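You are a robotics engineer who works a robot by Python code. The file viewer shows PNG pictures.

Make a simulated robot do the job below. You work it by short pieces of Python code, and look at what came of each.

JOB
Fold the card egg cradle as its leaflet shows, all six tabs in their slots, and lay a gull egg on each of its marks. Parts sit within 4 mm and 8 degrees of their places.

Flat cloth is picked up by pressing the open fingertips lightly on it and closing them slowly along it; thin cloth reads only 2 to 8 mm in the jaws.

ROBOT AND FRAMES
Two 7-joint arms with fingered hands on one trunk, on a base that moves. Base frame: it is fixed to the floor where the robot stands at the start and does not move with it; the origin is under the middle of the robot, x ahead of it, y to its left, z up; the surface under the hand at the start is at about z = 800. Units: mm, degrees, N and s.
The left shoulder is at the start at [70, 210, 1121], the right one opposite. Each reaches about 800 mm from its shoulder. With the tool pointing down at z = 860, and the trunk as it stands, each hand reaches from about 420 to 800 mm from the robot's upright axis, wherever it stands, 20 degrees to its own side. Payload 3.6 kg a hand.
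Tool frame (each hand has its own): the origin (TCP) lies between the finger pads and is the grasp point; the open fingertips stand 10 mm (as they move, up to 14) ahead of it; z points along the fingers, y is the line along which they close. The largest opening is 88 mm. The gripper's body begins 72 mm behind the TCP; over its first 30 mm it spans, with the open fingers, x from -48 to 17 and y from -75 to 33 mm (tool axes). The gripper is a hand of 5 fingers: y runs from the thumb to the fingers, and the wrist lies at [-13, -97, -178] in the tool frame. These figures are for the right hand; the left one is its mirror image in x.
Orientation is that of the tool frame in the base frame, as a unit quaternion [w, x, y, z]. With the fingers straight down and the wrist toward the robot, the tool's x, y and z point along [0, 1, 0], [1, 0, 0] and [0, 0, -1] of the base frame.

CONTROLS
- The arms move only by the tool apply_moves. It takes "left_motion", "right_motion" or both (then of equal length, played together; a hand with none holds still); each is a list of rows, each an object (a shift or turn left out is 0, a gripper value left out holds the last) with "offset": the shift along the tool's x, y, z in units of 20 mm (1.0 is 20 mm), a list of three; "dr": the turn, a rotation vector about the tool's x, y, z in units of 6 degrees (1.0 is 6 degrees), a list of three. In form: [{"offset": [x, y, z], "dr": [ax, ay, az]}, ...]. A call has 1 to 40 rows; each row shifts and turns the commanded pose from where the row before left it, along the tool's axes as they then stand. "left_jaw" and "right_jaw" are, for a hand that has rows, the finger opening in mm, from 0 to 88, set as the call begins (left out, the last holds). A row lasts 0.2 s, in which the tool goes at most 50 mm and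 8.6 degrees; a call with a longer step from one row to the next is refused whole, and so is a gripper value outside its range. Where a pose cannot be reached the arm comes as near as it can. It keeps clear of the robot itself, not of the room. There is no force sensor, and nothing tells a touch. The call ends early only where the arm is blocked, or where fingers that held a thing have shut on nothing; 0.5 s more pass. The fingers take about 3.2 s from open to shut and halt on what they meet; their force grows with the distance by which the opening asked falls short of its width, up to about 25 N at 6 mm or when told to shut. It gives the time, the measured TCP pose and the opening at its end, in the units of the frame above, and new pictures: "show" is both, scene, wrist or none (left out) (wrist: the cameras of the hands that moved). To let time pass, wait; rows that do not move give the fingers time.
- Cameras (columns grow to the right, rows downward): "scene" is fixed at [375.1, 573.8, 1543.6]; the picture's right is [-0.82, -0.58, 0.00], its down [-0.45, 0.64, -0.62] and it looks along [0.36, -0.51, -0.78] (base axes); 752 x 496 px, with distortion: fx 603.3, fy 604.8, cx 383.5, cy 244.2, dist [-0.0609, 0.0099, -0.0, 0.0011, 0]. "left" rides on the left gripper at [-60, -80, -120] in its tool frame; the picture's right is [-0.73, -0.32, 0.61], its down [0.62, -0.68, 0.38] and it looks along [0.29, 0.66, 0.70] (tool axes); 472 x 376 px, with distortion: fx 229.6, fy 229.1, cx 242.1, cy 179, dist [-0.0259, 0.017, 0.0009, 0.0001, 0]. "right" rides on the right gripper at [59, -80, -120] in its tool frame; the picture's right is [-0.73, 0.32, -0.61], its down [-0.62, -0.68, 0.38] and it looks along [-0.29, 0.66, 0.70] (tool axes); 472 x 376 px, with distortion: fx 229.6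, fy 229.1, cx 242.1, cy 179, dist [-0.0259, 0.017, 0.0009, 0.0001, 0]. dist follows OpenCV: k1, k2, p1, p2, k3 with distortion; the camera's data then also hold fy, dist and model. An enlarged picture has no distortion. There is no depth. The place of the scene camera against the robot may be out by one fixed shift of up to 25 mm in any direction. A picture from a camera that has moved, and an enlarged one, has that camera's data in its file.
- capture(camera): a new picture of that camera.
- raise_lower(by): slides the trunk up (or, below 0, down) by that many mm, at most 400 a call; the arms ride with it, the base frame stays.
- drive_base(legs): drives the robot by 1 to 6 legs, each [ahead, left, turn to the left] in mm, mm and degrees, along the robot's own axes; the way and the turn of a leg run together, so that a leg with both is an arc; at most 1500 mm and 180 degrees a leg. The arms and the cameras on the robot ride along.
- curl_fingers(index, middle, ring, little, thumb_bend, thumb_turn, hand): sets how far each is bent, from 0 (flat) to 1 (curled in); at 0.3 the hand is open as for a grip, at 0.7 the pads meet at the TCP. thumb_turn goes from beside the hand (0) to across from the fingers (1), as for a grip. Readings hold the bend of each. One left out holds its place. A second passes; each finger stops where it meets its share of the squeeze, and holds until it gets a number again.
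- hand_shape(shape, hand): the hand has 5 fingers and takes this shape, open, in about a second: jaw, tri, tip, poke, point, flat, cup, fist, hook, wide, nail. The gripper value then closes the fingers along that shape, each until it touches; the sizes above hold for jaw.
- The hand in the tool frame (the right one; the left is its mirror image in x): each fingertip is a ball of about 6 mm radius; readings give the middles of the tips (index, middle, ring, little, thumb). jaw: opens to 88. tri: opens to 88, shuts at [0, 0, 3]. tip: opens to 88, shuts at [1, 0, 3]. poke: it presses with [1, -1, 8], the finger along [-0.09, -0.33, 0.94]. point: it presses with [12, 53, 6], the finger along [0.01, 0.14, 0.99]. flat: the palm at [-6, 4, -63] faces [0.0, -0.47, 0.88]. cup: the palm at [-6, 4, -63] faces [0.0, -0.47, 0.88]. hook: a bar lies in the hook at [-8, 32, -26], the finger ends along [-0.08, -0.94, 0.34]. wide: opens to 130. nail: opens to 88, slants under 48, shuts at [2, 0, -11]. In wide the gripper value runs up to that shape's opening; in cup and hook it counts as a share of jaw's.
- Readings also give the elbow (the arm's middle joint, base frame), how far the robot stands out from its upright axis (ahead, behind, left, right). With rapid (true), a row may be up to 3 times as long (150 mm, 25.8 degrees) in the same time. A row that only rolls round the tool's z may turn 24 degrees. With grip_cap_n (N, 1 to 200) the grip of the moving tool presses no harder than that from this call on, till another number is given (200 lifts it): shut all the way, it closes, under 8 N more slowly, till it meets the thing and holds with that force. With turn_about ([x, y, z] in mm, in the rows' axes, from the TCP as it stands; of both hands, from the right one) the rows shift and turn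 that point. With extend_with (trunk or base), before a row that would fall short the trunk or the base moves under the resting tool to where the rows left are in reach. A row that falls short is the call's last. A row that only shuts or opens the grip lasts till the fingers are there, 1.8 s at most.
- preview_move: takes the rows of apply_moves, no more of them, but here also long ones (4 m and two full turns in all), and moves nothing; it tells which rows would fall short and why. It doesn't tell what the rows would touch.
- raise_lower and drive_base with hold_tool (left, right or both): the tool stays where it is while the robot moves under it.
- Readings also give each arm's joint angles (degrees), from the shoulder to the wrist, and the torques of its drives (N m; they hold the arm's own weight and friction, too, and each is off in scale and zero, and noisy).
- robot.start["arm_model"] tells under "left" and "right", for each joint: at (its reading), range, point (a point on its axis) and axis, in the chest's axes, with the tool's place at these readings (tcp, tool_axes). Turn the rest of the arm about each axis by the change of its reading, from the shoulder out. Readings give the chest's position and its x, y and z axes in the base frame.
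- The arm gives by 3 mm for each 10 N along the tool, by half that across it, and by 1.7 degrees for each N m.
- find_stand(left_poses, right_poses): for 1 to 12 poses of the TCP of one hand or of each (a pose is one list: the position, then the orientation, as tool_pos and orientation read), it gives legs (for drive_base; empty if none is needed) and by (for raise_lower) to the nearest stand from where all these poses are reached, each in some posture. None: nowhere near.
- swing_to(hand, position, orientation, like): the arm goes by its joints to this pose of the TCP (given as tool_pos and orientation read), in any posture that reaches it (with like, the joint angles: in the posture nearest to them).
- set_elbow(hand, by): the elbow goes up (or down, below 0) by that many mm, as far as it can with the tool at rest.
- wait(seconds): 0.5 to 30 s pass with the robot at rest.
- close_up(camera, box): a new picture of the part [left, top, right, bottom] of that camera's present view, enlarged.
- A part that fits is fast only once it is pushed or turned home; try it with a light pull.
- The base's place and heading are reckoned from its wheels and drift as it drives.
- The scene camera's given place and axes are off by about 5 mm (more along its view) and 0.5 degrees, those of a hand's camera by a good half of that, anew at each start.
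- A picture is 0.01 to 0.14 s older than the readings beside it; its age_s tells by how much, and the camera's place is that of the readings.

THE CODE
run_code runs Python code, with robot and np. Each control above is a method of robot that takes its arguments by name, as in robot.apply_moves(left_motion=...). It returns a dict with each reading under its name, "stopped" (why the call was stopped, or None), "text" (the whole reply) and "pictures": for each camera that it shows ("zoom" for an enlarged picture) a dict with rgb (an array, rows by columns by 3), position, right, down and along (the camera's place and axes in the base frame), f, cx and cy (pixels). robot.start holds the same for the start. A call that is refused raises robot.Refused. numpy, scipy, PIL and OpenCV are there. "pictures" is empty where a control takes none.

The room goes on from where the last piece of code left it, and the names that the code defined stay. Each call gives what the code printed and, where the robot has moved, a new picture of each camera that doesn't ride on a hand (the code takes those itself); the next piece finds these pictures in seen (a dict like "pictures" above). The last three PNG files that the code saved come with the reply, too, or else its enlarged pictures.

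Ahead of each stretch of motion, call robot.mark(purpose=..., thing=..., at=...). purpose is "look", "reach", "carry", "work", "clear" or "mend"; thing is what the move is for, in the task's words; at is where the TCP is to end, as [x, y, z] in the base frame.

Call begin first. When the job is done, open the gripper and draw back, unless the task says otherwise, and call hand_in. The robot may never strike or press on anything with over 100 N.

Request:
begin()

```text
The code runs in /workdir/runs/start0.
time: 0.0
left_tool_pos: [448.2, 363.2, 1042.8]
left_orientation: [0.0, 0.707, 0.707, -0.001]
left_gripper_width: 87.6
left_shape: jaw
left_bend: [0.3, 0.3, 0.3, 0.3, 0.3, 0.97]
left_fingertips: [[-4.5, 49.0, 2.1], [9.2, 50.0, 2.9], [23.2, 50.4, -0.5], [35.7, 47.3, -15.5], [0.4, -49.2, 1.4]]
left_joint angles: [47.6, 85.1, -25.0, 122.4, 78.1, -80.5, 34.9]
left_joint torques: [6.48, 5.98, 4.88, -0.19, -0.32, 0.38, 0.06]
left_elbow: [116.6, 513.4, 1112.2]
right_tool_pos: [557.6, -52.9, 1038.6]
right_orientation: [0.0, 0.706, 0.708, -0.002]
right_gripper_width: 87.6
right_shape: jaw
right_bend: [0.3, 0.3, 0.3, 0.3, 0.3, 0.97]
right_fingertips: [[5.0, 49.0, 2.5], [-8.9, 49.4, 3.0], [-23.3, 50.0, -0.5], [-36.3, 47.9, -16.0], [-0.1, -50.1, 0.4]]
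right_joint angles: [106.6, 29.0, -93.2, 101.2, 69.7, -80.9, 74.3]
right_joint torques: [13.03, -0.44, 5.39, -1.03, -0.34, 0.15, 0.11]
right_elbow: [339.6, -334.9, 1199.5]
trunk travel left (down, up): [-657.0, 283.0]
robot x, y, heading: [0.1, -0.4, -0.2]
stands out: [621.0, 267.0, 584.0, 393.0]
chest position: [2.7, 1.2, 1120.2]
chest axes: [[1.0, 0.0, -0.0025], [0.0, 1.0, -0.0011], [0.0025, 0.0011, 1.0]]
at 0 s; pictures: scene
```

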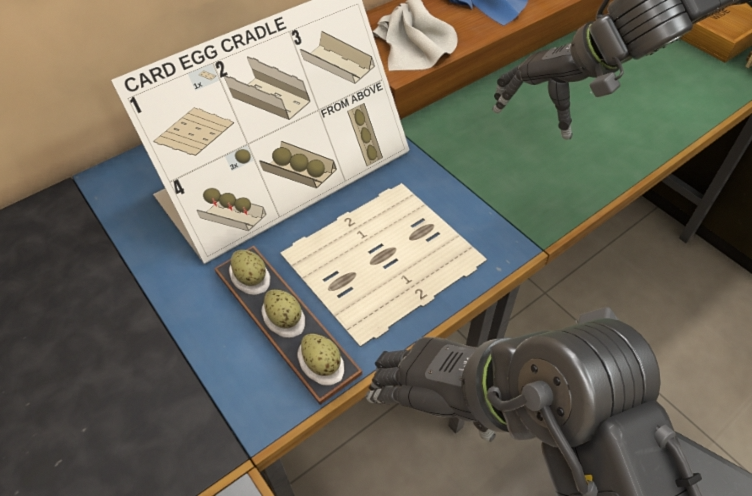

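```python
from PIL import Image
import cv2
def save(p,name):
    Image.fromarray(np.asarray(p['rgb']).astype(np.uint8)).save(name)
r=robot.close_up(camera='scene',box=[100,0,420,270]); save(r['pictures']['zoom'],'a.png'); print(r['text'])
r=robot.close_up(camera='scene',box=[270,170,500,355]); save(r['pictures']['zoom'],'b.png')
r=robot.close_up(camera='scene',box=[200,235,380,410]); save(r['pictures']['zoom'],'c.png')
print(robot.start.keys()); print(robot.start['arm_model'])
```

```text
1.80 times; it has an f, cx and cy of its own
dict_keys(['stopped', 'text', 'time', 'left_tool_pos', 'left_orientation', 'left_gripper_width', 'left_shape', 'left_bend', 'left_fingertips', 'left_joint angles', 'left_joint torques', 'left_elbow', 'right_tool_pos', 'right_orientation', 'right_gripper_width', 'right_shape', 'right_bend', 'right_fingertips', 'right_joint angles', 'right_joint torques', 'right_elbow', 'trunk travel left (down, up)', 'robot x, y, heading', 'stands out', 'chest position', 'chest axes', 'pictures', 'arm_model'])
{'left': {'at': [47.58, 85.1, -24.97, 122.43, 78.06, -80.55, 34.95], 'range': [[-66.0, 170.0], [-23.0, 147.0], [-147.0, 147.0], [2.0, 144.0], [-164.0, 164.0], [-81.0, 81.0], [-172.0, 172.0]], 'point': [[67.2, 141.1, 0.5], [67.2, 209.0, 0.5], [73.0, 300.7, -4.6], [113.3, 513.7, -5.4], [198.6, 484.9, 32.6], [345.8, 373.0, 103.3], [379.1, 373.0, 59.5]], 'axis': [[0.0, -1.0, -0.0011], [0.6727, -0.0008, 0.7399], [-0.0631, -0.9964, 0.0563], [0.3843, -0.0763, -0.92], [-0.7435, 0.5651, -0.3575], [-0.4559, -0.8195, -0.3473], [-0.6047, -0.0011, 0.7965]], 'slides': [False, False, False, False, False, False, False], 'tcp': [443.3, 360.6, -74.2], 'tool_axes': [[-0.0004, 1.0, 0.0011], [1.0, 0.0004, 0.0036], [0.0036, 0.0011, -1.0]]}, 'right': {'at': [106.63, 29.0, -93.18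, 101.19, 69.69, -80.93, 74.33], 'range': [[-66.0, 170.0], [-23.0, 147.0], [-147.0, 147.0], [2.0, 144.0], [-164.0, 164.0], [-81.0, 81.0], [-172.0, 172.0]], 'point': [[67.2, -143.6, 0.2], [67.2, -211.5, 0.1], [144.2, -256.2, 23.3], [338.0, -334.9, 79.9], [393.3, -255.2, 91.1], [454.3, -66.9, 98.4], [487.5, -66.9, 54.6]], 'axis': [[0.0, -1.0, -0.0011], [0.2887, 0.0011, -0.9574], [0.8374, -0.485, 0.2519], [-0.2625, 0.0474, 0.9638], [0.3077, 0.9507, 0.037], [0.7666, -0.2708, 0.5822], [0.605, 0.0009, -0.7962]], 'slides': [False, False, False, False, False, False, False], 'tcp': [551.9, -54.1, -79.0], 'tool_axes': [[0.0001, 1.0, 0.0012], [1.0, -0.0001, 0.004], [0.004, 0.0012, -1.0]]}}
at 0 s; pictures: a.png, b.png, c.png
```

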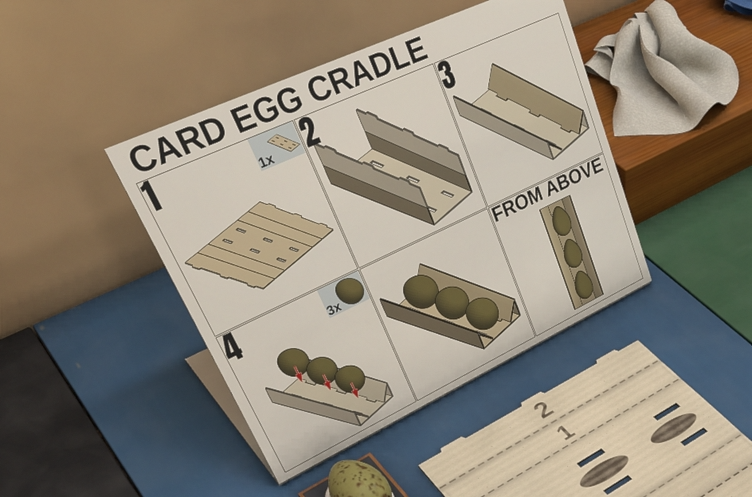

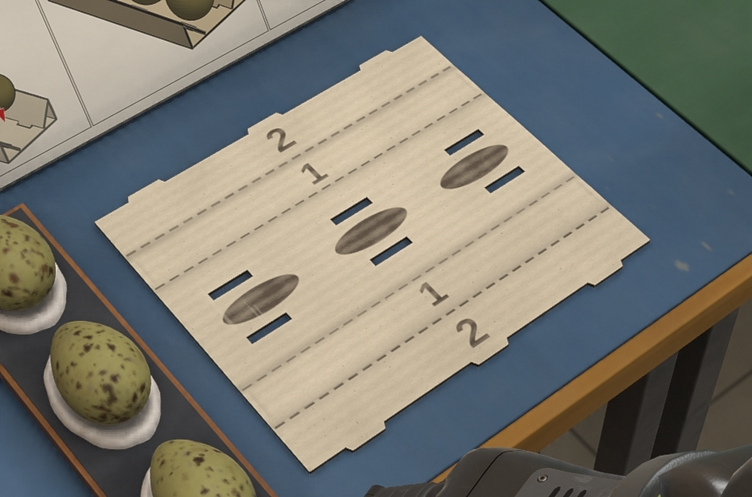

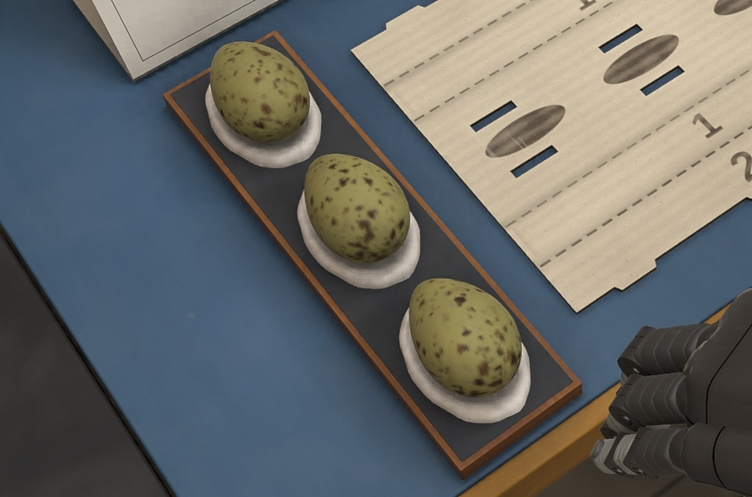

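```python
r=robot.close_up(camera='scene',box=[210,45,330,125]); save(r['pictures']['zoom'],'a.png'); print(r['text'])
r=robot.close_up(camera='scene',box=[285,18,395,91]); save(r['pictures']['zoom'],'b.png')
r=robot.close_up(camera='scene',box=[250,100,400,200]); save(r['pictures']['zoom'],'c.png')
```

```text
6.07 times; it has an f, cx and cy of its own
at 0 s; pictures: a.png, b.png, c.png
```

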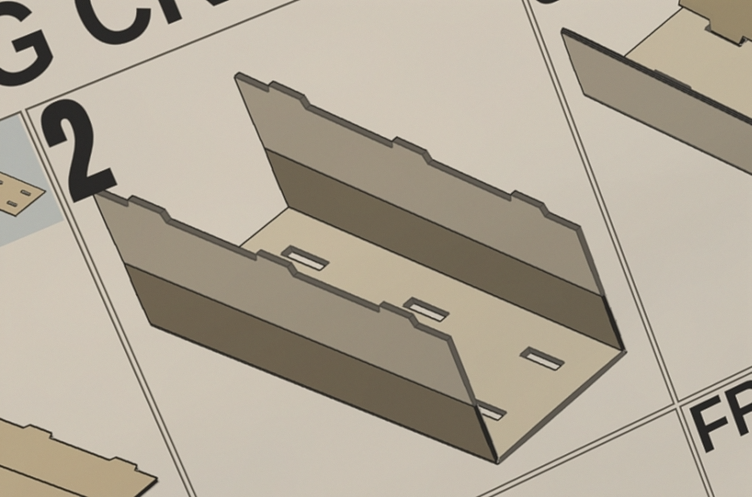

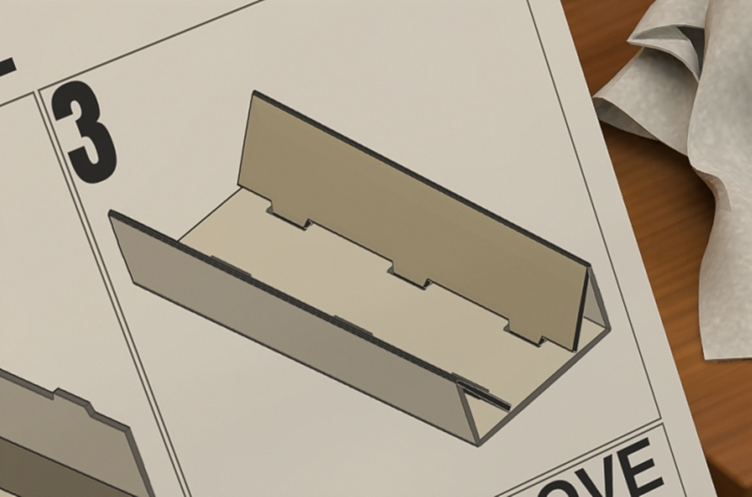

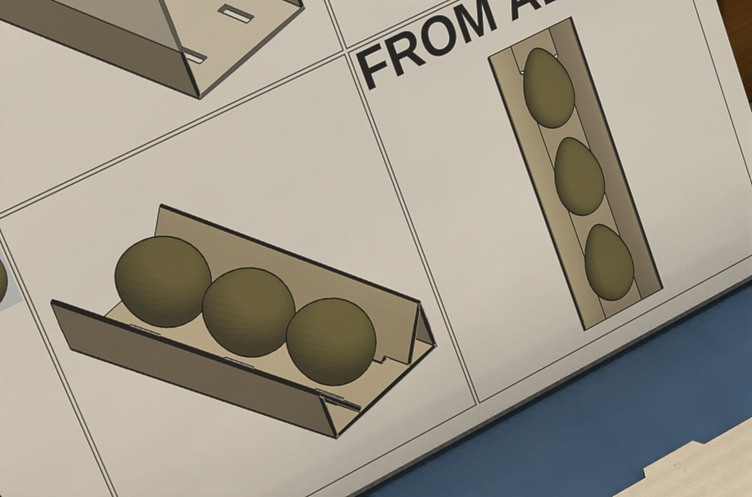

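```python
r=robot.close_up(camera='scene',box=[140,95,290,240]); save(r['pictures']['zoom'],'a.png'); print(r['text'])
r=robot.capture(camera='left'); save(r['pictures']['left'],'b.png'); print({k:v for k,v in r['pictures']['left'].items() if k!='rgb'})
r=robot.capture(camera='right'); save(r['pictures']['right'],'c.png'); print({k:v for k,v in r['pictures']['right'].items() if k!='rgb'})
print({k:v for k,v in robot.start['pictures']['scene'].items() if k!='rgb'})
```

```text
3.39 times; it has an f, cx and cy of its own
{'position': array([ 370.2,  301.6, 1163.3]), 'right': array([-0.3219, -0.7271, -0.6064]), 'down': array([-0.6827,  0.622 , -0.3834]), 'along': array([ 0.656 ,  0.2906, -0.6965]), 'f': 229.6, 'cx': 242.1, 'cy': 179.0, 'fy': 229.1, 'dist': array([-0.0259,  0.017 ,  0.0009,  0.0001,  0.    ]), 'model': 'radial', 'age_s': 0.143}
{'position': array([ 478. ,    8.3, 1159.5]), 'right': array([ 0.3232, -0.726 ,  0.6071]), 'down': array([-0.6822, -0.6234, -0.3823]), 'along': array([ 0.6559, -0.2905, -0.6967]), 'f': 229.6, 'cx': 242.1, 'cy': 179.0, 'fy': 229.1, 'dist': array([-0.0259,  0.017 ,  0.0009,  0.0001,  0.    ]), 'model': 'radial', 'age_s': 0.134}
{'position': array([ 375.1,  573.8, 1543.6]), 'right': array([-0.8154, -0.5788,  0.    ]), 'down': array([-0.4526,  0.6376, -0.6233]), 'along': array([ 0.3608, -0.5083, -0.782 ]), 'f': 603.3, 'cx': 383.5, 'cy': 244.2, 'fy': 604.8, 'dist': array([-0.0609,  0.0099, -0.    ,  0.0011,  0.    ]), 'model': 'radial', 'age_s': 0.11}
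at 0 s; pictures: a.png, b.png, c.png
```

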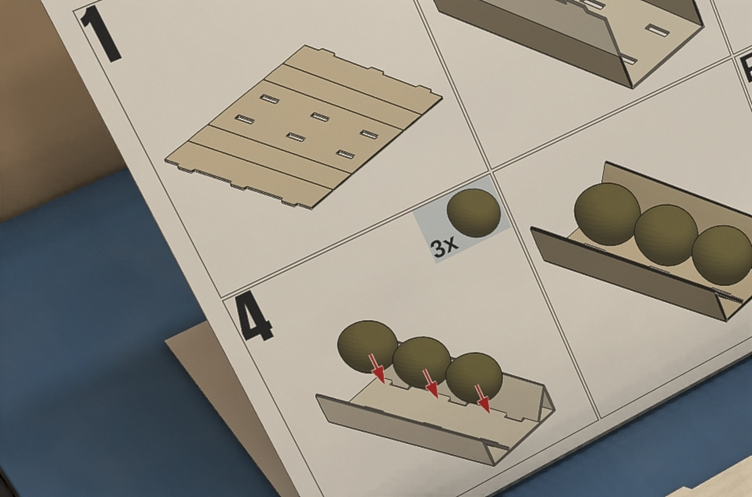

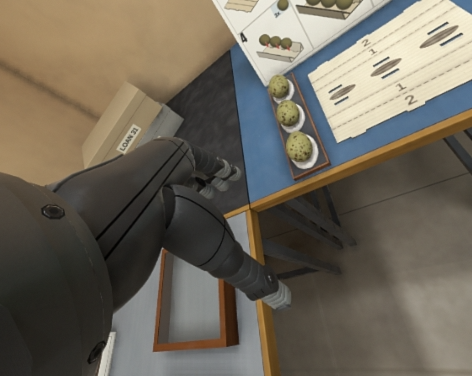

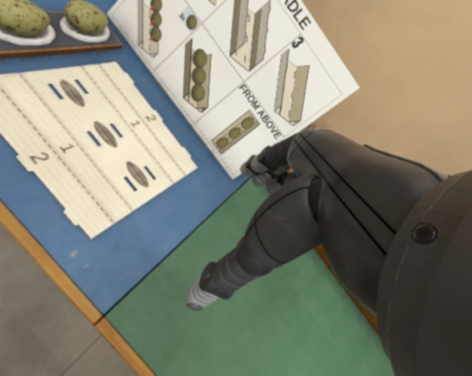

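```python
def ray(p,u,v):
    fx=p['f']; fy=p.get('fy',fx) or fx
    d=p.get('dist',None)
    if d is not None and np.any(np.asarray(d)!=0):
        K=np.array([[fx,0,p['cx']],[0,fy,p['cy']],[0,0,1.]])
        x,y=cv2.undistortPoints(np.array([[[u,v]]],float),K,np.asarray(d,float))[0,0]
    else:
        x=(u-p['cx'])/fx; y=(v-p['cy'])/fy
    dd=np.asarray(p['right'])*x+np.asarray(p['down'])*y+np.asarray(p['along'])
    return np.asarray(p['position'],float),dd/np.linalg.norm(dd)
def onz(p,u,v,z):
    o,d=ray(p,u,v); return o+d*(z-o[2])/d[2]
def proj(p,P):
    P=np.atleast_2d(np.asarray(P,float))-np.asarray(p['position'])
    X=P@np.asarray(p['right']);Y=P@np.asarray(p['down']);Z=P@np.asarray(p['along'])
    x=X/Z;y=Y/Z
    d=p.get('dist',None)
    if d is not None:
        k1,k2,p1,p2,k3=d; r2=x*x+y*y; s=1+k1*r2+k2*r2*r2+k3*r2**3
        x,y=x*s+2*p1*x*y+p2*(r2+2*x*x), y*s+p1*(r2+2*y*y)+2*p2*x*y
    fx=p['f']; fy=p.get('fy',fx) or fx
    return np.stack([x*fx+p['cx'],y*fy+p['cy']],1)
def tri(obs):
    A=np.zeros((3,3));b=np.zeros(3);R=[]
    for p,u,v in obs:
        o,d=ray(p,u,v);M=np.eye(3)-np.outer(d,d);A+=M;b+=M@o;R.append((o,M))
    X=np.linalg.solve(A,b)
    return X,[round(float(np.linalg.norm(M@(X-o))),1) for o,M in R]
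def zoom(cam,box,name=None):
    r=robot.close_up(camera=cam,box=box); p=r['pictures']['zoom']
    if name: save(p,name)
    return p
np.set_printoptions(precision=2,suppress=True,linewidth=160)
zs=zoom('scene',[270,170,500,355],'a.png')
zl=zoom('left',[295,0,472,150],'b.png')
zr=zoom('right',[0,50,220,245],'c.png')
for p in (zs,zl,zr): print({k:v for k,v in p.items() if k!='rgb'},p['rgb'].shape)
```

```text
{'position': array([ 375.1,  573.8, 1543.6]), 'right': array([-0.82, -0.58,  0.  ]), 'down': array([-0.45,  0.64, -0.62]), 'along': array([ 0.36, -0.51, -0.78]), 'f': 1618.5, 'cx': 372.2, 'cy': 199.1, 'age_s': 0.11} (497, 752, 3)
{'position': array([ 370.2,  301.6, 1163.3]), 'right': array([-0.32, -0.73, -0.61]), 'down': array([-0.68,  0.62, -0.38]), 'along': array([ 0.66,  0.29, -0.7 ]), 'f': 567.0, 'cx': -115.9, 'cy': 448.2, 'age_s': 0.143} (376, 472, 3)
{'position': array([ 478. ,    8.3, 1159.5]), 'right': array([ 0.32, -0.73,  0.61]), 'down': array([-0.68, -0.62, -0.38]), 'along': array([ 0.66, -0.29, -0.7 ]), 'f': 437.8, 'cx': 478.2, 'cy': 249.4, 'age_s': 0.134} (376, 472, 3)
at 0 s; pictures: a.png, b.png, c.png
```

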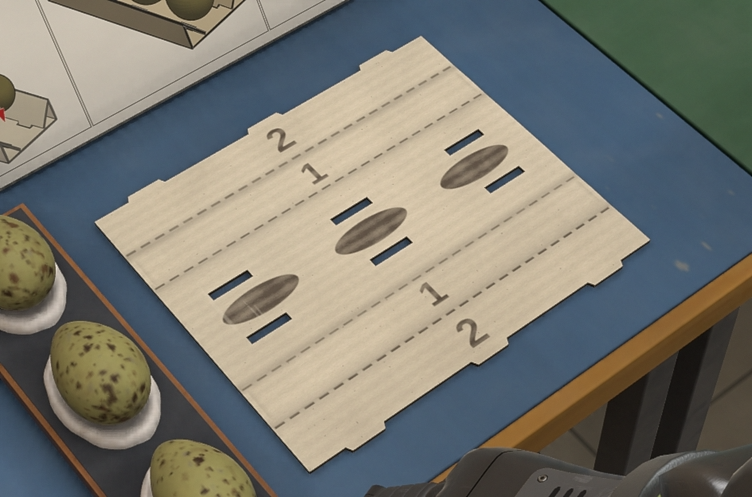

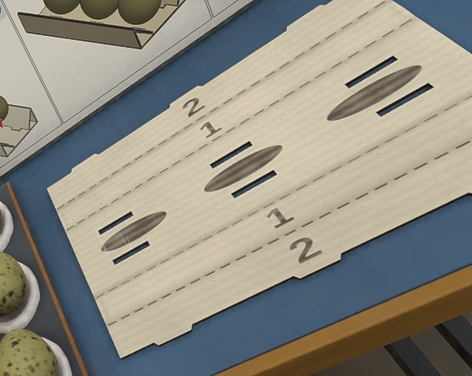

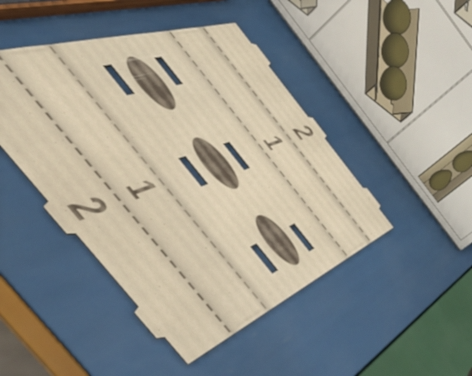

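```python
F={'farL':[(95,221),(47,188),(237,23)],
'nearL':[(310,471),(120,358),None],
'nearR':[(650,240),None,(188,363)],
'farR':[(421,37),None,(393,229)],
'm1':[(261,299),(134,231),(151,83)],
'm2':[(371,231),(244,168),(217,163)],
'm3':[(474,166),(374,93),(277,239)],
's1f':[(231,285),(115,222),(168,70)],
's1n':[(269,328),(131,252),(119,80)],
's2f':[(351,211),(231,154),(236,156)],
's2n':[(391,251),(254,184),(193,171)],
's3f':[(464,142),(371,72),(302,238)],
's3n':[(505,180),(405,100),(264,258)],
}
for k,v in F.items():
    obs=[(p,)+q for p,q in zip((zs,zl,zr),v) if q]
    print(k,tri(obs), tri(obs[1:]) if len(obs)==3 else '')
    print('    ',[onz(*o,800) for o in obs])
```

```text
farL (array([840.29, 194.89, 794.91]), [2.6, 3.8, 2.1]) (array([835.32, 194.37, 797.69]), [2.4, 2.4])
     [array([840.14, 196.99, 800.  ]), array([828.69, 195.07, 800.  ]), array([836.27, 194.57, 800.  ])]
nearL (array([643.87, 251.55, 782.5 ]), [3.5, 3.5]) 
     [array([640.18, 256.02, 800.  ]), array([628.28, 256.23, 800.  ])]
nearR (array([565.63,  17.55, 792.5 ]), [6.4, 6.4]) 
     [array([570.29,  22.42, 800.  ]), array([557.39,  16.99, 800.  ])]
farR (array([777.33, -49.55, 780.86]), [2.1, 2.1]) 
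     [array([769.38, -35.5 , 800.  ]), array([759.81, -45.9 , 800.  ])]
m1 (array([723.84, 183.12, 795.71]), [5.2, 4.4, 3.0]) (array([717.24, 182.41, 799.93]), [1.5, 1.5])
     [array([727.55, 184.83, 800.  ]), array([715.15, 182.35, 800.  ]), array([718.94, 183.21, 800.  ])]
m2 (array([702.87, 105.29, 792.34]), [5.3, 4.9, 2.8]) (array([696.07, 105.37, 797.45]), [1.7, 1.7])
     [array([705.09, 110.1 , 800.  ]), array([691.59, 106.78, 800.  ]), array([696.49, 105.42, 800.  ])]
m3 (array([680.36,  28.24, 791.  ]), [6.2, 5.0, 3.3]) (array([672.99,  29.62, 796.82]), [1.3, 1.3])
     [array([683.24,  34.65, 800.  ]), array([668.75,  32.06, 800.  ]), array([672.72,  29.86, 800.  ])]
s1f (array([744.12, 185.76, 796.48]), [4.4, 3.7, 2.6]) (array([738.16, 185.13, 800.16]), [1.2, 1.2])
     [array([747.24, 187.02, 800.  ]), array([736.62, 185.03, 800.  ]), array([739.77, 185.92, 800.  ])]
s1n (array([708.05, 196.34, 795.81]), [5.3, 3.8, 3.1]) (array([702.05, 195.65, 799.42]), [1.0, 1.0])
     [array([711.96, 197.71, 800.  ]), array([700.23, 195.73, 800.  ]), array([702.82, 195.93, 800.  ])]
s2f (array([720.88, 100.52, 792.64]), [5.3, 4.2, 3.2]) (array([713.78, 100.78, 797.7 ]), [1.0, 1.0])
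     [array([723.14, 104.87, 800.  ]), array([710.38, 102.09, 800.  ]), array([713.37, 100.59, 800.  ])]
s2n (array([683.93, 111.69, 793.17]), [5.9, 4.2, 3.3]) (array([677.62, 111.88, 797.35]), [1.0, 1.0])
     [array([687.39, 115.23, 800.  ]), array([674.1 , 113.25, 800.  ]), array([677.3 , 111.57, 800.  ])]
s3f (array([697.86,  13.5 , 788.  ]), [5.5, 4.2, 3.2]) (array([690.62,  15.11, 793.85]), [0.8, 0.8])
     [array([698.48,  22.35, 800.  ]), array([684.33,  19.94, 800.  ]), array([687.88,  15.22, 800.  ])]
s3n (array([659.75,  25.82, 789.99]), [6.2, 4.5, 3.3]) (array([653.17,  27.07, 795.23]), [1.0, 1.0])
     [array([662.34,  33.06, 800.  ]), array([648.35,  30.64, 800.  ]), array([651.91,  27.14, 800.  ])]
at 0 s; pictures: none, as the robot has not moved
```

```python
def ortho(p,c,ang,z,ur,vr,s):
    # u across the card (away from robot), v along (to the left)
    a=np.radians(ang); U=np.array([np.cos(a),np.sin(a),0]);V=np.array([-np.sin(a),np.cos(a),0])
    us=np.arange(ur[1],ur[0],-1/s); vs=np.arange(vr[1],vr[0],-1/s)
    vv,uu=np.meshgrid(vs,us)
    P=np.array([c[0],c[1],z])+uu[...,None]*U+vv[...,None]*V
    q=proj(p,P.reshape(-1,3)).reshape(uu.shape+(2,)).astype(np.float32)
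    im=cv2.remap(np.asarray(p['rgb']).astype(np.uint8),q[...,0],q[...,1],cv2.INTER_CUBIC)
    return im,us,vs
def grid(im,us,vs,st=20):
    im=im.copy()
    for u in range(int(np.ceil(us.min()/st))*st,int(us.max())+1,st):
        i=int(np.argmin(abs(us-u))); cv2.line(im,(0,i),(12,i),(255,0,0),1); cv2.putText(im,str(u),(14,i+4),0,0.4,(255,0,0),1)
    for v in range(int(np.ceil(vs.min()/st))*st,int(vs.max())+1,st):
        j=int(np.argmin(abs(vs-v))); cv2.line(im,(j,0),(j,12),(255,0,0),1); cv2.putText(im,str(v),(j-10,24),0,0.4,(255,0,0),1)
    return im
im,us,vs=ortho(zs,[705.1,110.1],-16.6,800,(-125,125),(-140,140),4)
Image.fromarray(grid(im,us,vs)).save('a.png')
g=im.astype(float).mean(2)
for v0,v1 in [(-70,-30),(30,70),(-8,8),(80,96),(-96,-80)]:
    pr=g[:,(vs>v0)&(vs<v1)].mean(1)
    from scipy.signal import find_peaks
    pk,_=find_peaks(-pr,prominence=8); print(v0,v1,'min',us[pk])
    d=np.abs(np.gradient(pr)); pk,_=find_peaks(d,height=6); print('   edges',us[pk])
for u0,u1 in [(17,20),(-20,-17),(105,106),(107,108),(-106,-105),(-108,-107),(-2,2)]:
    pr=g[(us>u0)&(us<u1)].mean(0)
    d=np.abs(np.gradient(pr)); pk,_=find_peaks(d,height=6); print(u0,u1,'   edges',vs[pk])
p1=zoom('scene',[335,280,445,353],'b.png')
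p2=zoom('scene',[315,240,415,306],'c.png')
```

```text
-70 -30 min [ 105.5   102.5    72.25   42.5     0.5   -41.75  -71.75 -104.5 ]
   edges [ 104.75   73.     71.5    43.25   42.    -41.25  -42.5   -71.    -72.25 -102.75 -103.75 -105.  ]
30 70 min [ 105.5    94.25   72.25   42.5     1.    -41.75  -71.75  -97.75 -104.5 ]
   edges [ 104.75  103.5    73.     71.75   43.25   42.    -41.25  -42.5   -71.    -72.25 -104.   -105.  ]
-8 8 min [ 109.5    96.75   82.75   72.25   61.5    49.75   42.5    21.     17.     12.25    8.5     1.75   -6.    -16.    -20.25  -41.75  -50.    -61.5   -71.75
  -81.75  -95.5  -108.25]
   edges [ 108.5    98.25   83.5    80.75   73.     71.5    64.     50.75   48.25   43.25   42.     23.     21.75   20.5    16.25   15.      9.5    -8.25  -14.25
  -15.25  -16.5   -21.    -22.    -41.25  -42.5   -60.75  -63.25  -71.    -72.25  -80.    -94.75  -97.75 -106.75 -107.75 -108.75]
80 96 min [ 109.5    87.     72.25   42.5    21.     17.      7.25    1.5    -5.75  -16.    -20.25  -41.75  -71.75  -98.   -108.25]
   edges [ 108.5    73.     71.75   43.25   42.     23.     21.75   20.5    16.25   15.25    9.     -8.    -14.25  -15.25  -16.5   -21.    -22.    -41.25  -42.5
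  -71.25  -72.5  -106.75 -107.75 -108.75]
-96 -80 min [ 109.25  102.75   72.25   42.5    21.     17.     12.75    7.25    1.     -5.75  -16.25  -20.25  -41.75  -71.75 -108.25]
   edges [ 108.5    73.     71.5    43.25   42.     23.     21.75   20.5    16.25   15.      9.     -7.75  -14.25  -15.25  -16.5   -21.    -41.25  -42.5   -71.
  -72.25 -106.75 -107.75 -108.75]
17 20    edges [ 123.25  122.25  121.5    99.5    73.5    72.5    71.5    14.5    13.5   -12.5   -13.5   -14.75  -71.5   -72.5   -98.25  -99.5  -100.75 -122.25]
-20 -17    edges [ 123.25  122.25  121.25   99.5    73.25   72.25   71.25   14.25   13.25   12.25  -12.5   -13.75  -14.75  -72.75  -98.5   -99.75 -101.   -122.5 ]
105 106    edges [ 98.75  75.25  74.    12.5  -12.25 -73.5  -98.  ]
107 108    edges [ 97.5   75.    11.5   10.5  -11.25 -74.5  -76.   -97.  ]
-106 -105    edges [ 98.75  97.5   96.5   73.5   12.75  11.5   10.25 -12.5  -73.   -74.75 -98.5 ]
-108 -107    edges [ 97.75  96.75  95.    85.75  85.    81.75  74.5   11.75  10.5    8.5    1.25   0.5   -4.    -8.75 -11.5  -74.   -75.5  -81.25 -97.75]
-2 2    edges [ 123.25  122.25  121.25  103.25  101.75   99.75   85.75   53.     25.    -25.5   -53.25 -103.75 -122.5 ]
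at 0 s; pictures: a.png, b.png, c.png
```

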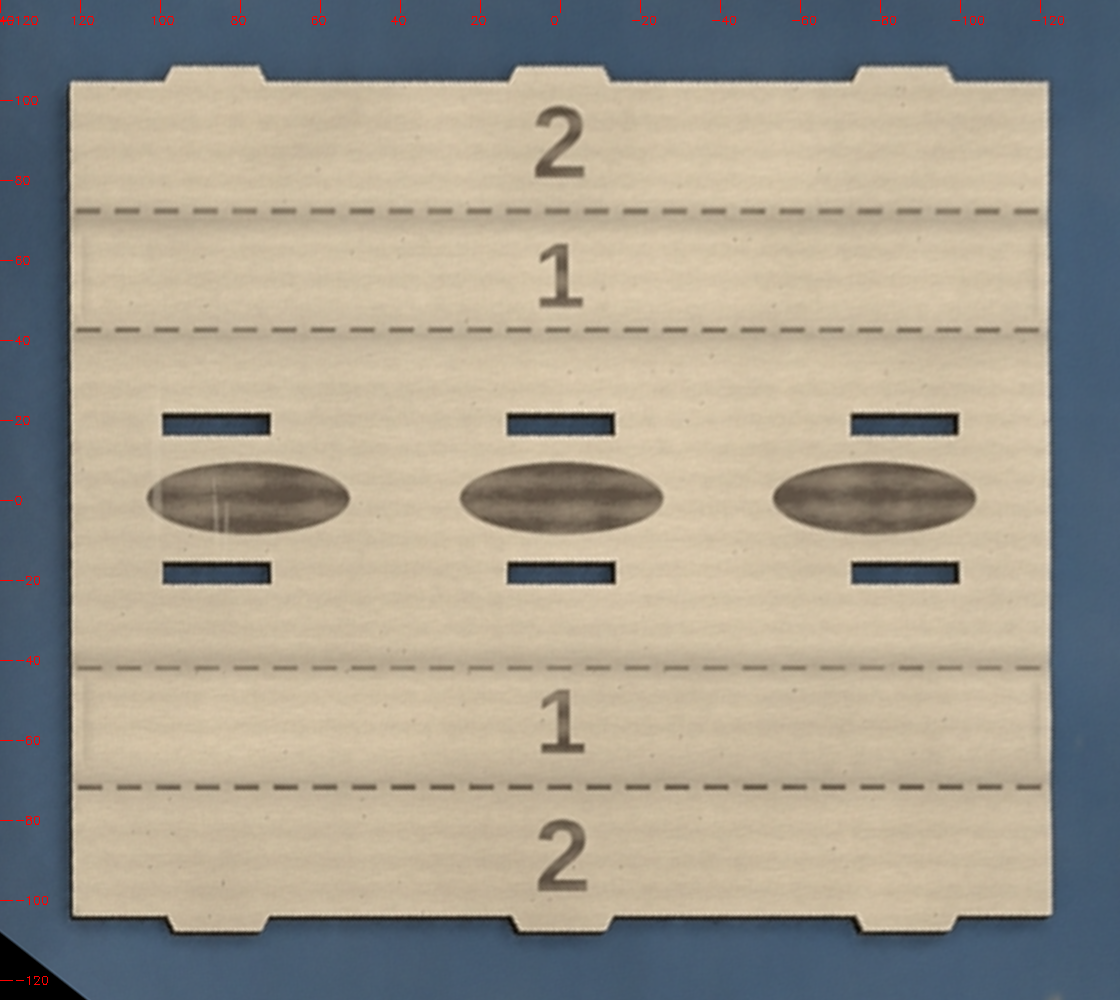

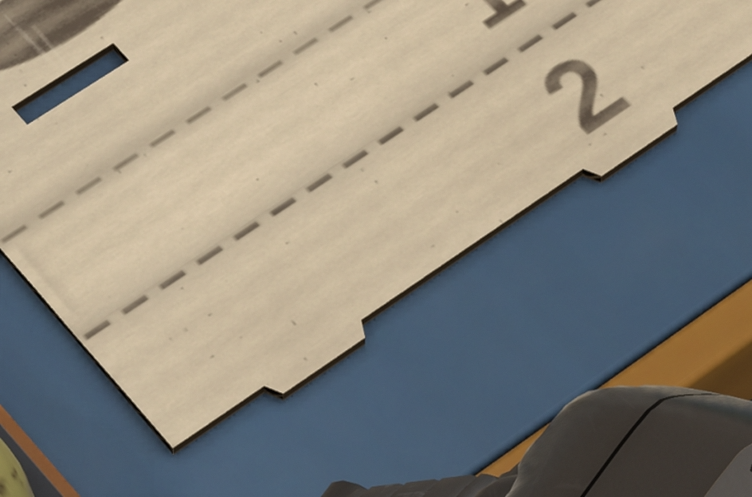

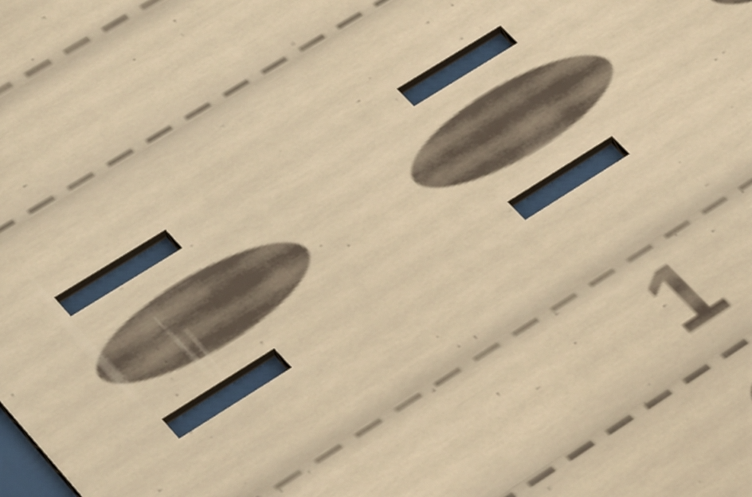

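```python
p1=zoom('scene',[480,30,650,145],'a.png')
p2=zoom('right',[170,130,310,320],'b.png')
p3=zoom('left',[180,140,310,320],'c.png')
```

```text
at 0 s; pictures: a.png, b.png, c.png
```

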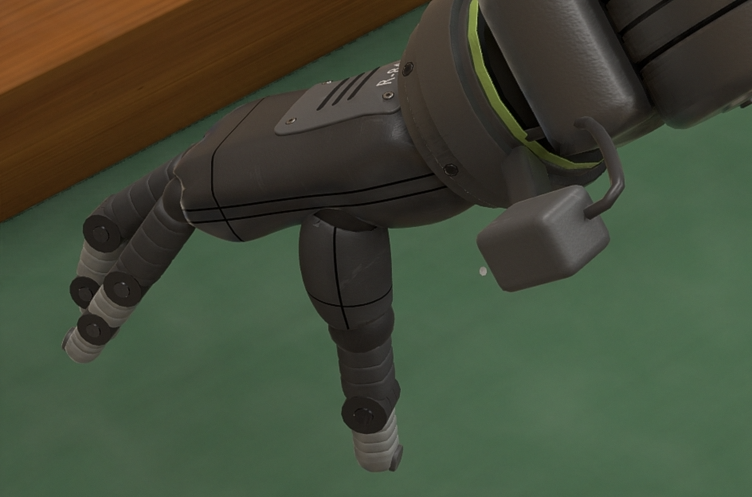

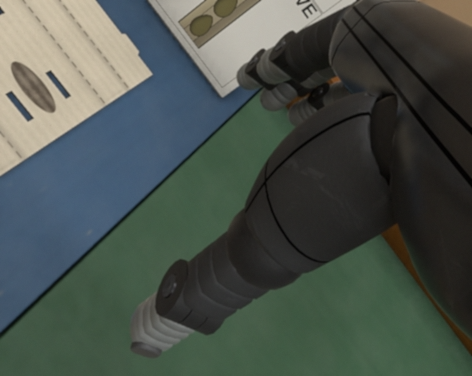

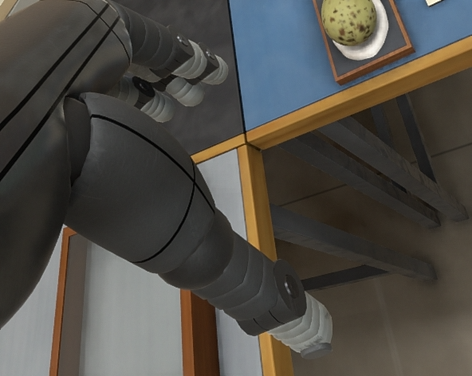

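```python
p1=zoom('scene',[485,70,595,143],'a.png'); pf=p1
p2=zoom('left',[320,100,390,156]); Image.fromarray(p2['rgb']).resize((944,752),Image.BICUBIC).save('b.png')
p3=zoom('scene',[355,335,515,445],'c.png'); pf2=p3
```

```text
at 0 s; pictures: a.png, b.png, c.png
```

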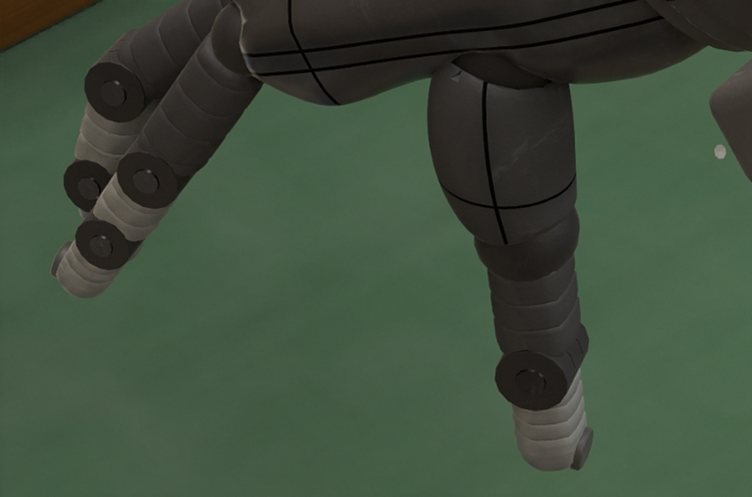

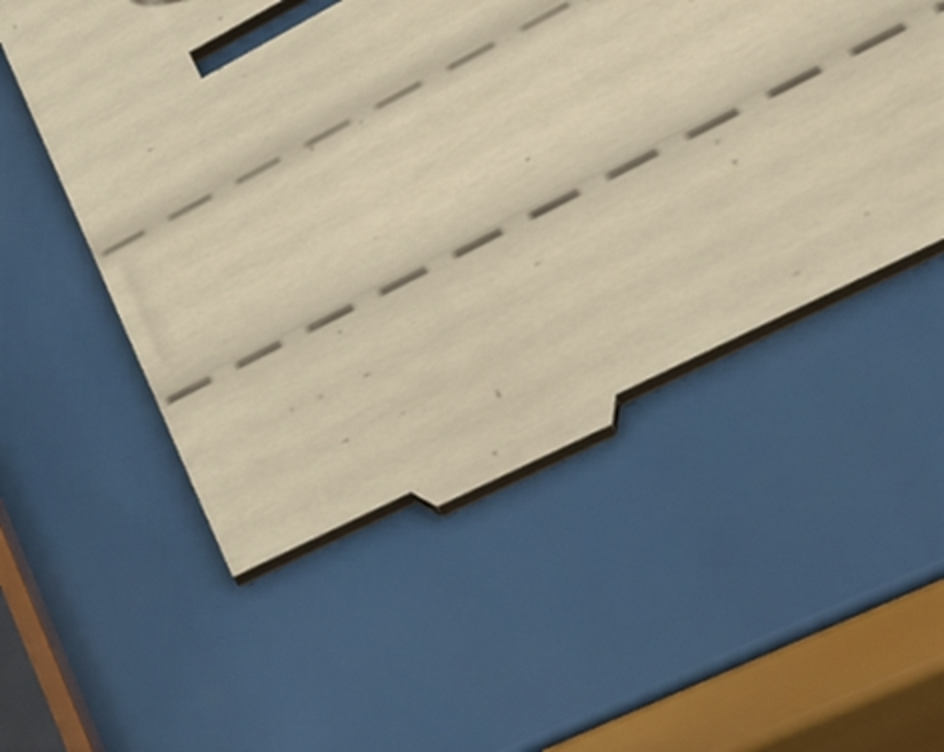

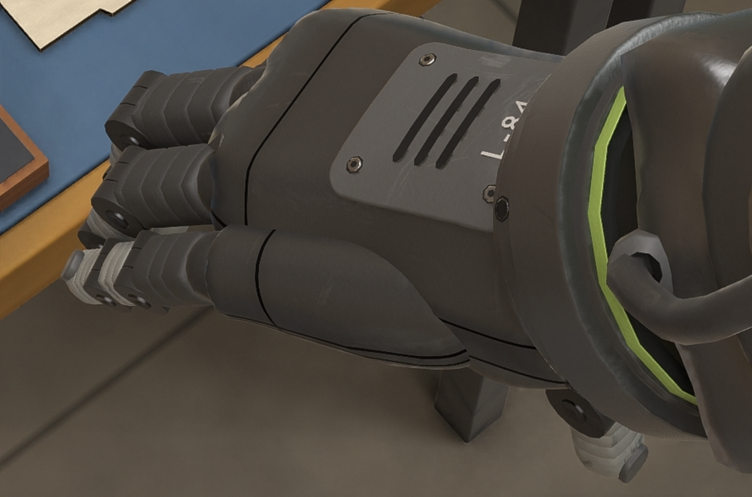

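```python
from scipy.spatial.transform import Rotation as Rot, Slerp
def q2R(q): return Rot.from_quat([q[1],q[2],q[3],q[0]]).as_matrix()
def R2q(R):
    x,y,z,w=Rot.from_matrix(R).as_quat(); return [float(w),float(x),float(y),float(z)]
S=robot.start
def pose(h,s=None):
    s=s or S
    return np.array(s[h+'_tool_pos'],float),q2R(s[h+'_orientation'])
def tips(h,s=None):
    s=s or S
    p,R=pose(h,s); return p+np.array(s[h+'_fingertips'])@R.T
def overlay(p,pts,r=6,name='a.png',off=(0,0,0),k=1):
    im=np.ascontiguousarray(p['rgb']).astype(np.uint8).copy()
    if k!=1: im=cv2.resize(im,None,fx=k,fy=k,interpolation=cv2.INTER_CUBIC)
    for P in np.atleast_2d(pts):
        P=P+np.array(off); q=(proj(p,P)[0]+.5)*k-.5; Z=(P-p['position'])@p['along']
        cv2.circle(im,(int(q[0]*16),int(q[1]*16)),int(16*k*r*p['f']/Z),(255,0,0),1,cv2.LINE_AA,4)
    if name: Image.fromarray(im).save(name)
    return im
overlay(pf,tips('right'),name='a.png'); print(proj(pf,tips('right')),pf['f'])
overlay(pf2,tips('left'),name='b.png'); print(proj(pf2,tips('left')),pf2['f'])
pw=zoom('scene',[140,90,580,460])
im,us,vs=ortho(pw,[705.1,110.1],-16.6,799,(-200,260),(-240,340),2)
Image.fromarray(grid(im,us,vs,40)).save('c.png')
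print(S['left_orientation'],type(S['left_orientation']),S['left_tool_pos'])
```

```text
[[187.37 239.6 ]
 [217.7  204.49]
 [251.21 152.13]
 [304.36  58.69]
 [670.29 407.81]] 4024.1
[[267.07 191.39]
 [224.92 241.72]
 [183.64 287.06]
 [160.21 313.18]
 [685.4  485.8 ]] 2690.9
[0.0, 0.707, 0.707, -0.001] <class 'list'> [448.2, 363.2, 1042.8]
at 0 s; pictures: a.png, b.png, c.png
```

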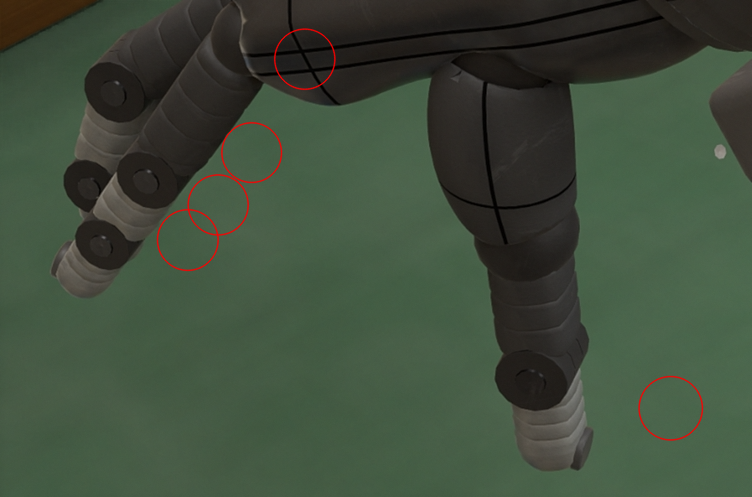

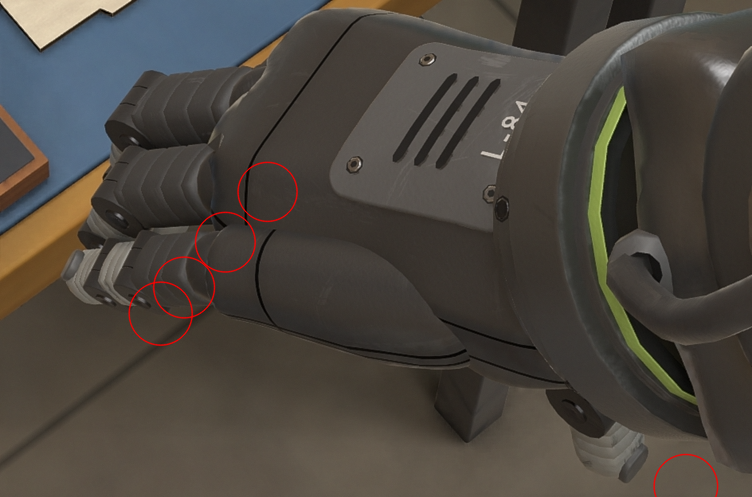

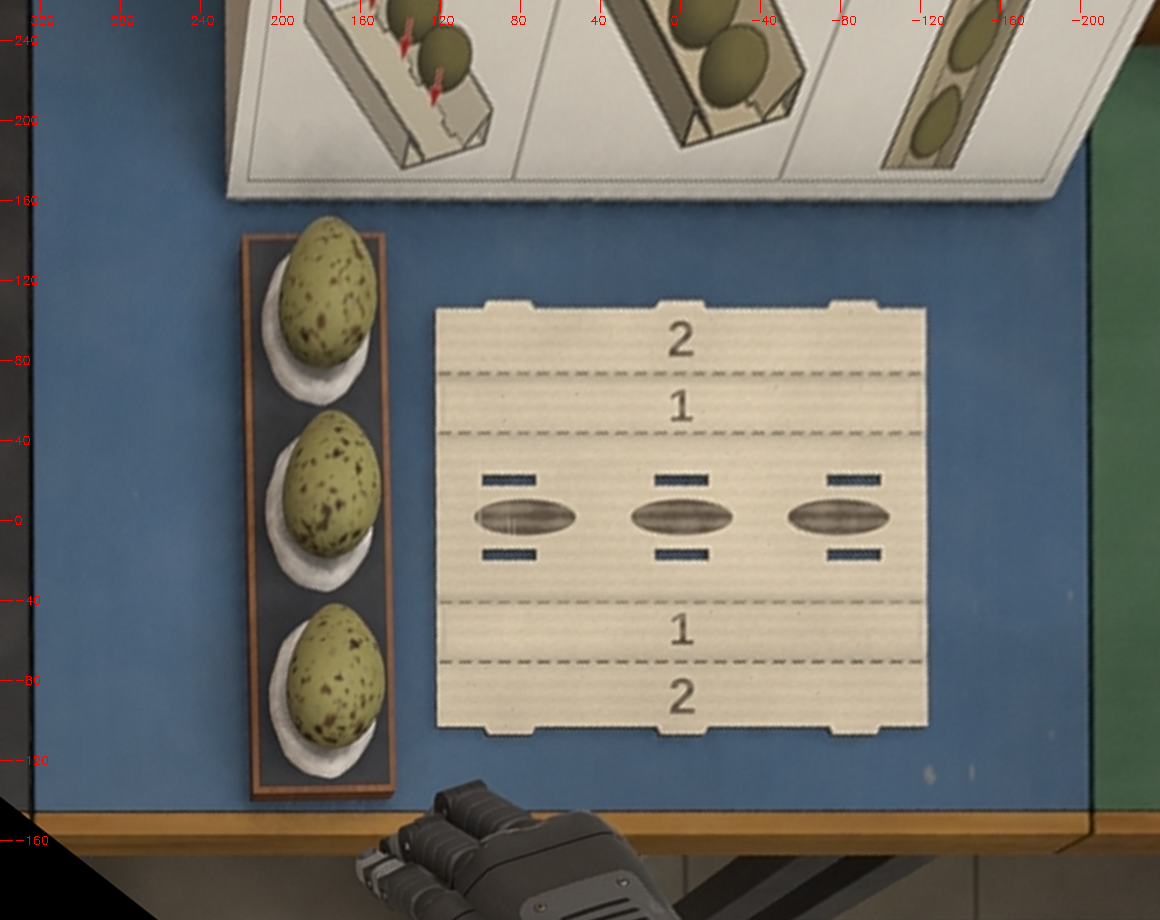

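```python
hr=zoom('right',[170,130,310,320]); overlay(hr,tips('right'),name='a.png',k=2)
hl=zoom('left',[180,140,310,320]); overlay(hl,tips('left'),name='b.png',k=2)
print(proj(hr,tips('right'))*2,proj(hl,tips('left'))*2)
np.set_printoptions(precision=4); print(hr['position'],hr['right'],hr['down'],hr['along']); np.set_printoptions(precision=2)
```

```text
[[515.04 166.89]
 [561.11 207.81]
 [619.9  241.09]
 [714.9  260.38]
 [336.01 671.99]] [[418.42 141.24]
 [370.65 182.57]
 [310.4  217.68]
 [214.07 241.81]
 [612.35 675.8 ]]
[ 478.     8.3 1159.5] [ 0.3232 -0.726   0.6071] [-0.6822 -0.6234 -0.3823] [ 0.6559 -0.2905 -0.6967]
at 0 s; pictures: a.png, b.png
```

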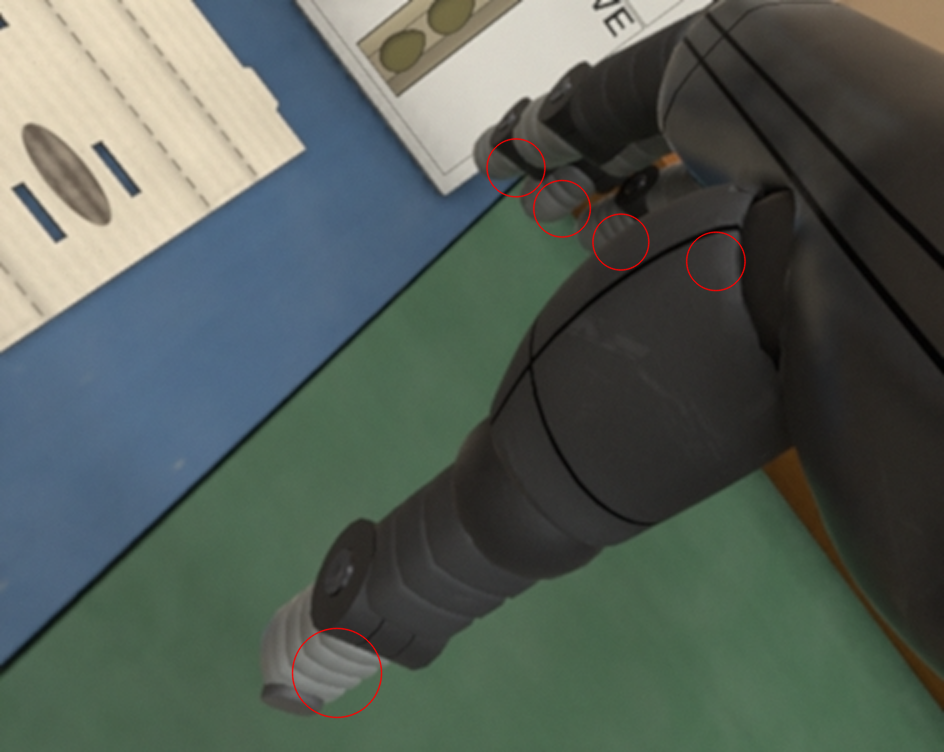

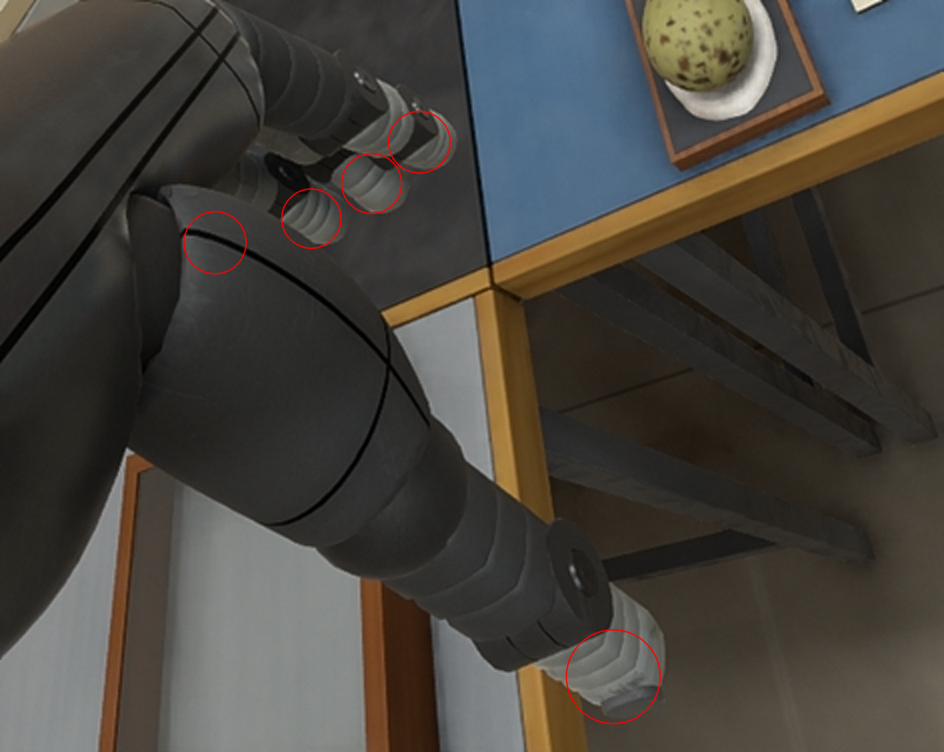

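```python
from scipy.optimize import least_squares
cardpts={'farL':(104.3,122.3),'nearL':(-104.3,122.3),'nearR':(-104.3,-122.3),'farR':(104.3,-122.3),'m1':(0,78.2),'m2':(0,0),'m3':(0,-78.2),
's1f':(18.6,86),'s1n':(-18.6,86),'s2f':(18.6,0),'s2n':(-18.6,0),'s3f':(18.6,-86),'s3n':(-18.6,-86)}
def corr(p,c):
    # c: shift (3) and rotation (3, deg) in the camera's own axes
    A=np.stack([p['right'],p['down'],p['along']],1); q=dict(p)
    q['position']=np.asarray(p['position'])+A@c[:3]
    B=A@Rot.from_rotvec(np.radians(c[3:6])).as_matrix()
    q['right'],q['down'],q['along']=B.T; return q
def cardP(cp,u,v,w=0):
    a=np.radians(cp[3]); s=cp[4] if len(cp)>4 else 1
    return np.array([cp[0]+s*(u*np.cos(a)-v*np.sin(a)),cp[1]+s*(u*np.sin(a)+v*np.cos(a)),cp[2]+w])
tr,tl=tips('right'),tips('left')
TIPOBS=[(0,pf,tr[0],(86,268),1.),(0,pf,tr[4],(551,438),1.),(0,pf2,tl[3],(90,280),1.5),(0,pf2,tl[4],(609,448),1.),
(2,hr,tr[0],(502/2,153/2),.7),(2,hr,tr[1],(549/2,194/2),.7),(2,hr,tr[4],(305/2,665/2),.7),
(1,hl,tl[0],(425/2,139/2),.7),(1,hl,tl[1],(377/2,181/2),.7),(1,hl,tl[2],(315/2,215/2),.7),(1,hl,tl[4],(618/2,667/2),.7)]
CAM0=(zs,zl,zr)
def res(x):
    cp=x[:5]; cs=x[5:].reshape(3,6); r=[]
    for k,v in F.items():
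        P=cardP(cp,*cardpts[k])
        for i,q in enumerate(v):
            if q: r+=list((proj(corr(CAM0[i],cs[i]),P)[0]-q)/0.8)
    for i,p,P,q,sg in TIPOBS:
        Z=(P-p['position'])@p['along']
        r+=list((proj(corr(p,cs[i]),P)[0]-q)*Z/p['f']/sg)
    r+=list(cs[0,:3]/14)+list(cs[0,3:]/.4)
    for i in (1,2): r+=list(cs[i,:3]/2.5)+list(cs[i,3:]/.3)
    r.append((cp[2]-802)/10)
    return np.array(r)
sol=least_squares(res,np.r_[696,105,800,-16.6,1,np.zeros(18)])
x=sol.x; print(x[:5],'\n',x[5:].reshape(3,6),np.sqrt(np.diag(np.linalg.inv(sol.jac.T@sol.jac)))[:5]); print(sol.fun)
CP=x[:5].copy(); CS=dict(zip(('scene','left','right'),x[5:].reshape(3,6)))
```

```text
[694.91 100.91 800.39 -16.92   1.02] 
 [[ 10.77   1.84 -23.61   0.22   0.17   0.31]
 [ -2.37   1.3   -2.72   0.4    0.47  -0.35]
 [  2.98   2.18   1.71  -0.12   0.    -0.12]] [1.26 0.74 1.84 0.12 0.  ]
[ 0.3   1.04 -0.57 -0.4  -1.55 -0.28 -0.97  0.46  0.91 -0.52 -0.69 -0.11 -1.09  1.37  0.17 -1.17  0.51 -1.76  0.32 -0.07 -0.98  0.09  0.84  0.03  0.08 -0.22
 -1.66  0.55 -1.52  0.01  0.04  1.19 -0.63  0.71  0.54  1.15 -0.22 -0.37  0.84  0.26  1.4   0.78  0.46 -0.37  0.29  0.01  0.33 -0.68  0.6   0.03  0.51  0.21
  0.91 -0.4   0.04  0.03  0.64 -0.69  0.27 -0.13 -0.03  0.4   0.69 -0.27 -0.51 -0.89 -0.86 -0.46  0.38 -0.52 -0.08  0.43  1.06  0.41  0.99 -1.24  1.37  0.45
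 -1.04 -0.49 -0.33  0.37 -0.42  0.57  1.11 -1.   -0.47  0.69 -0.42  0.33  0.18  0.44 -0.25 -0.64  0.77  0.13 -1.69  0.55  0.44  0.76 -0.95  0.52 -1.09  1.34
  1.58 -1.16  1.19  0.87  0.68 -0.39  0.01 -0.38 -0.16]
at 0 s; pictures: none, as the robot has not moved
```

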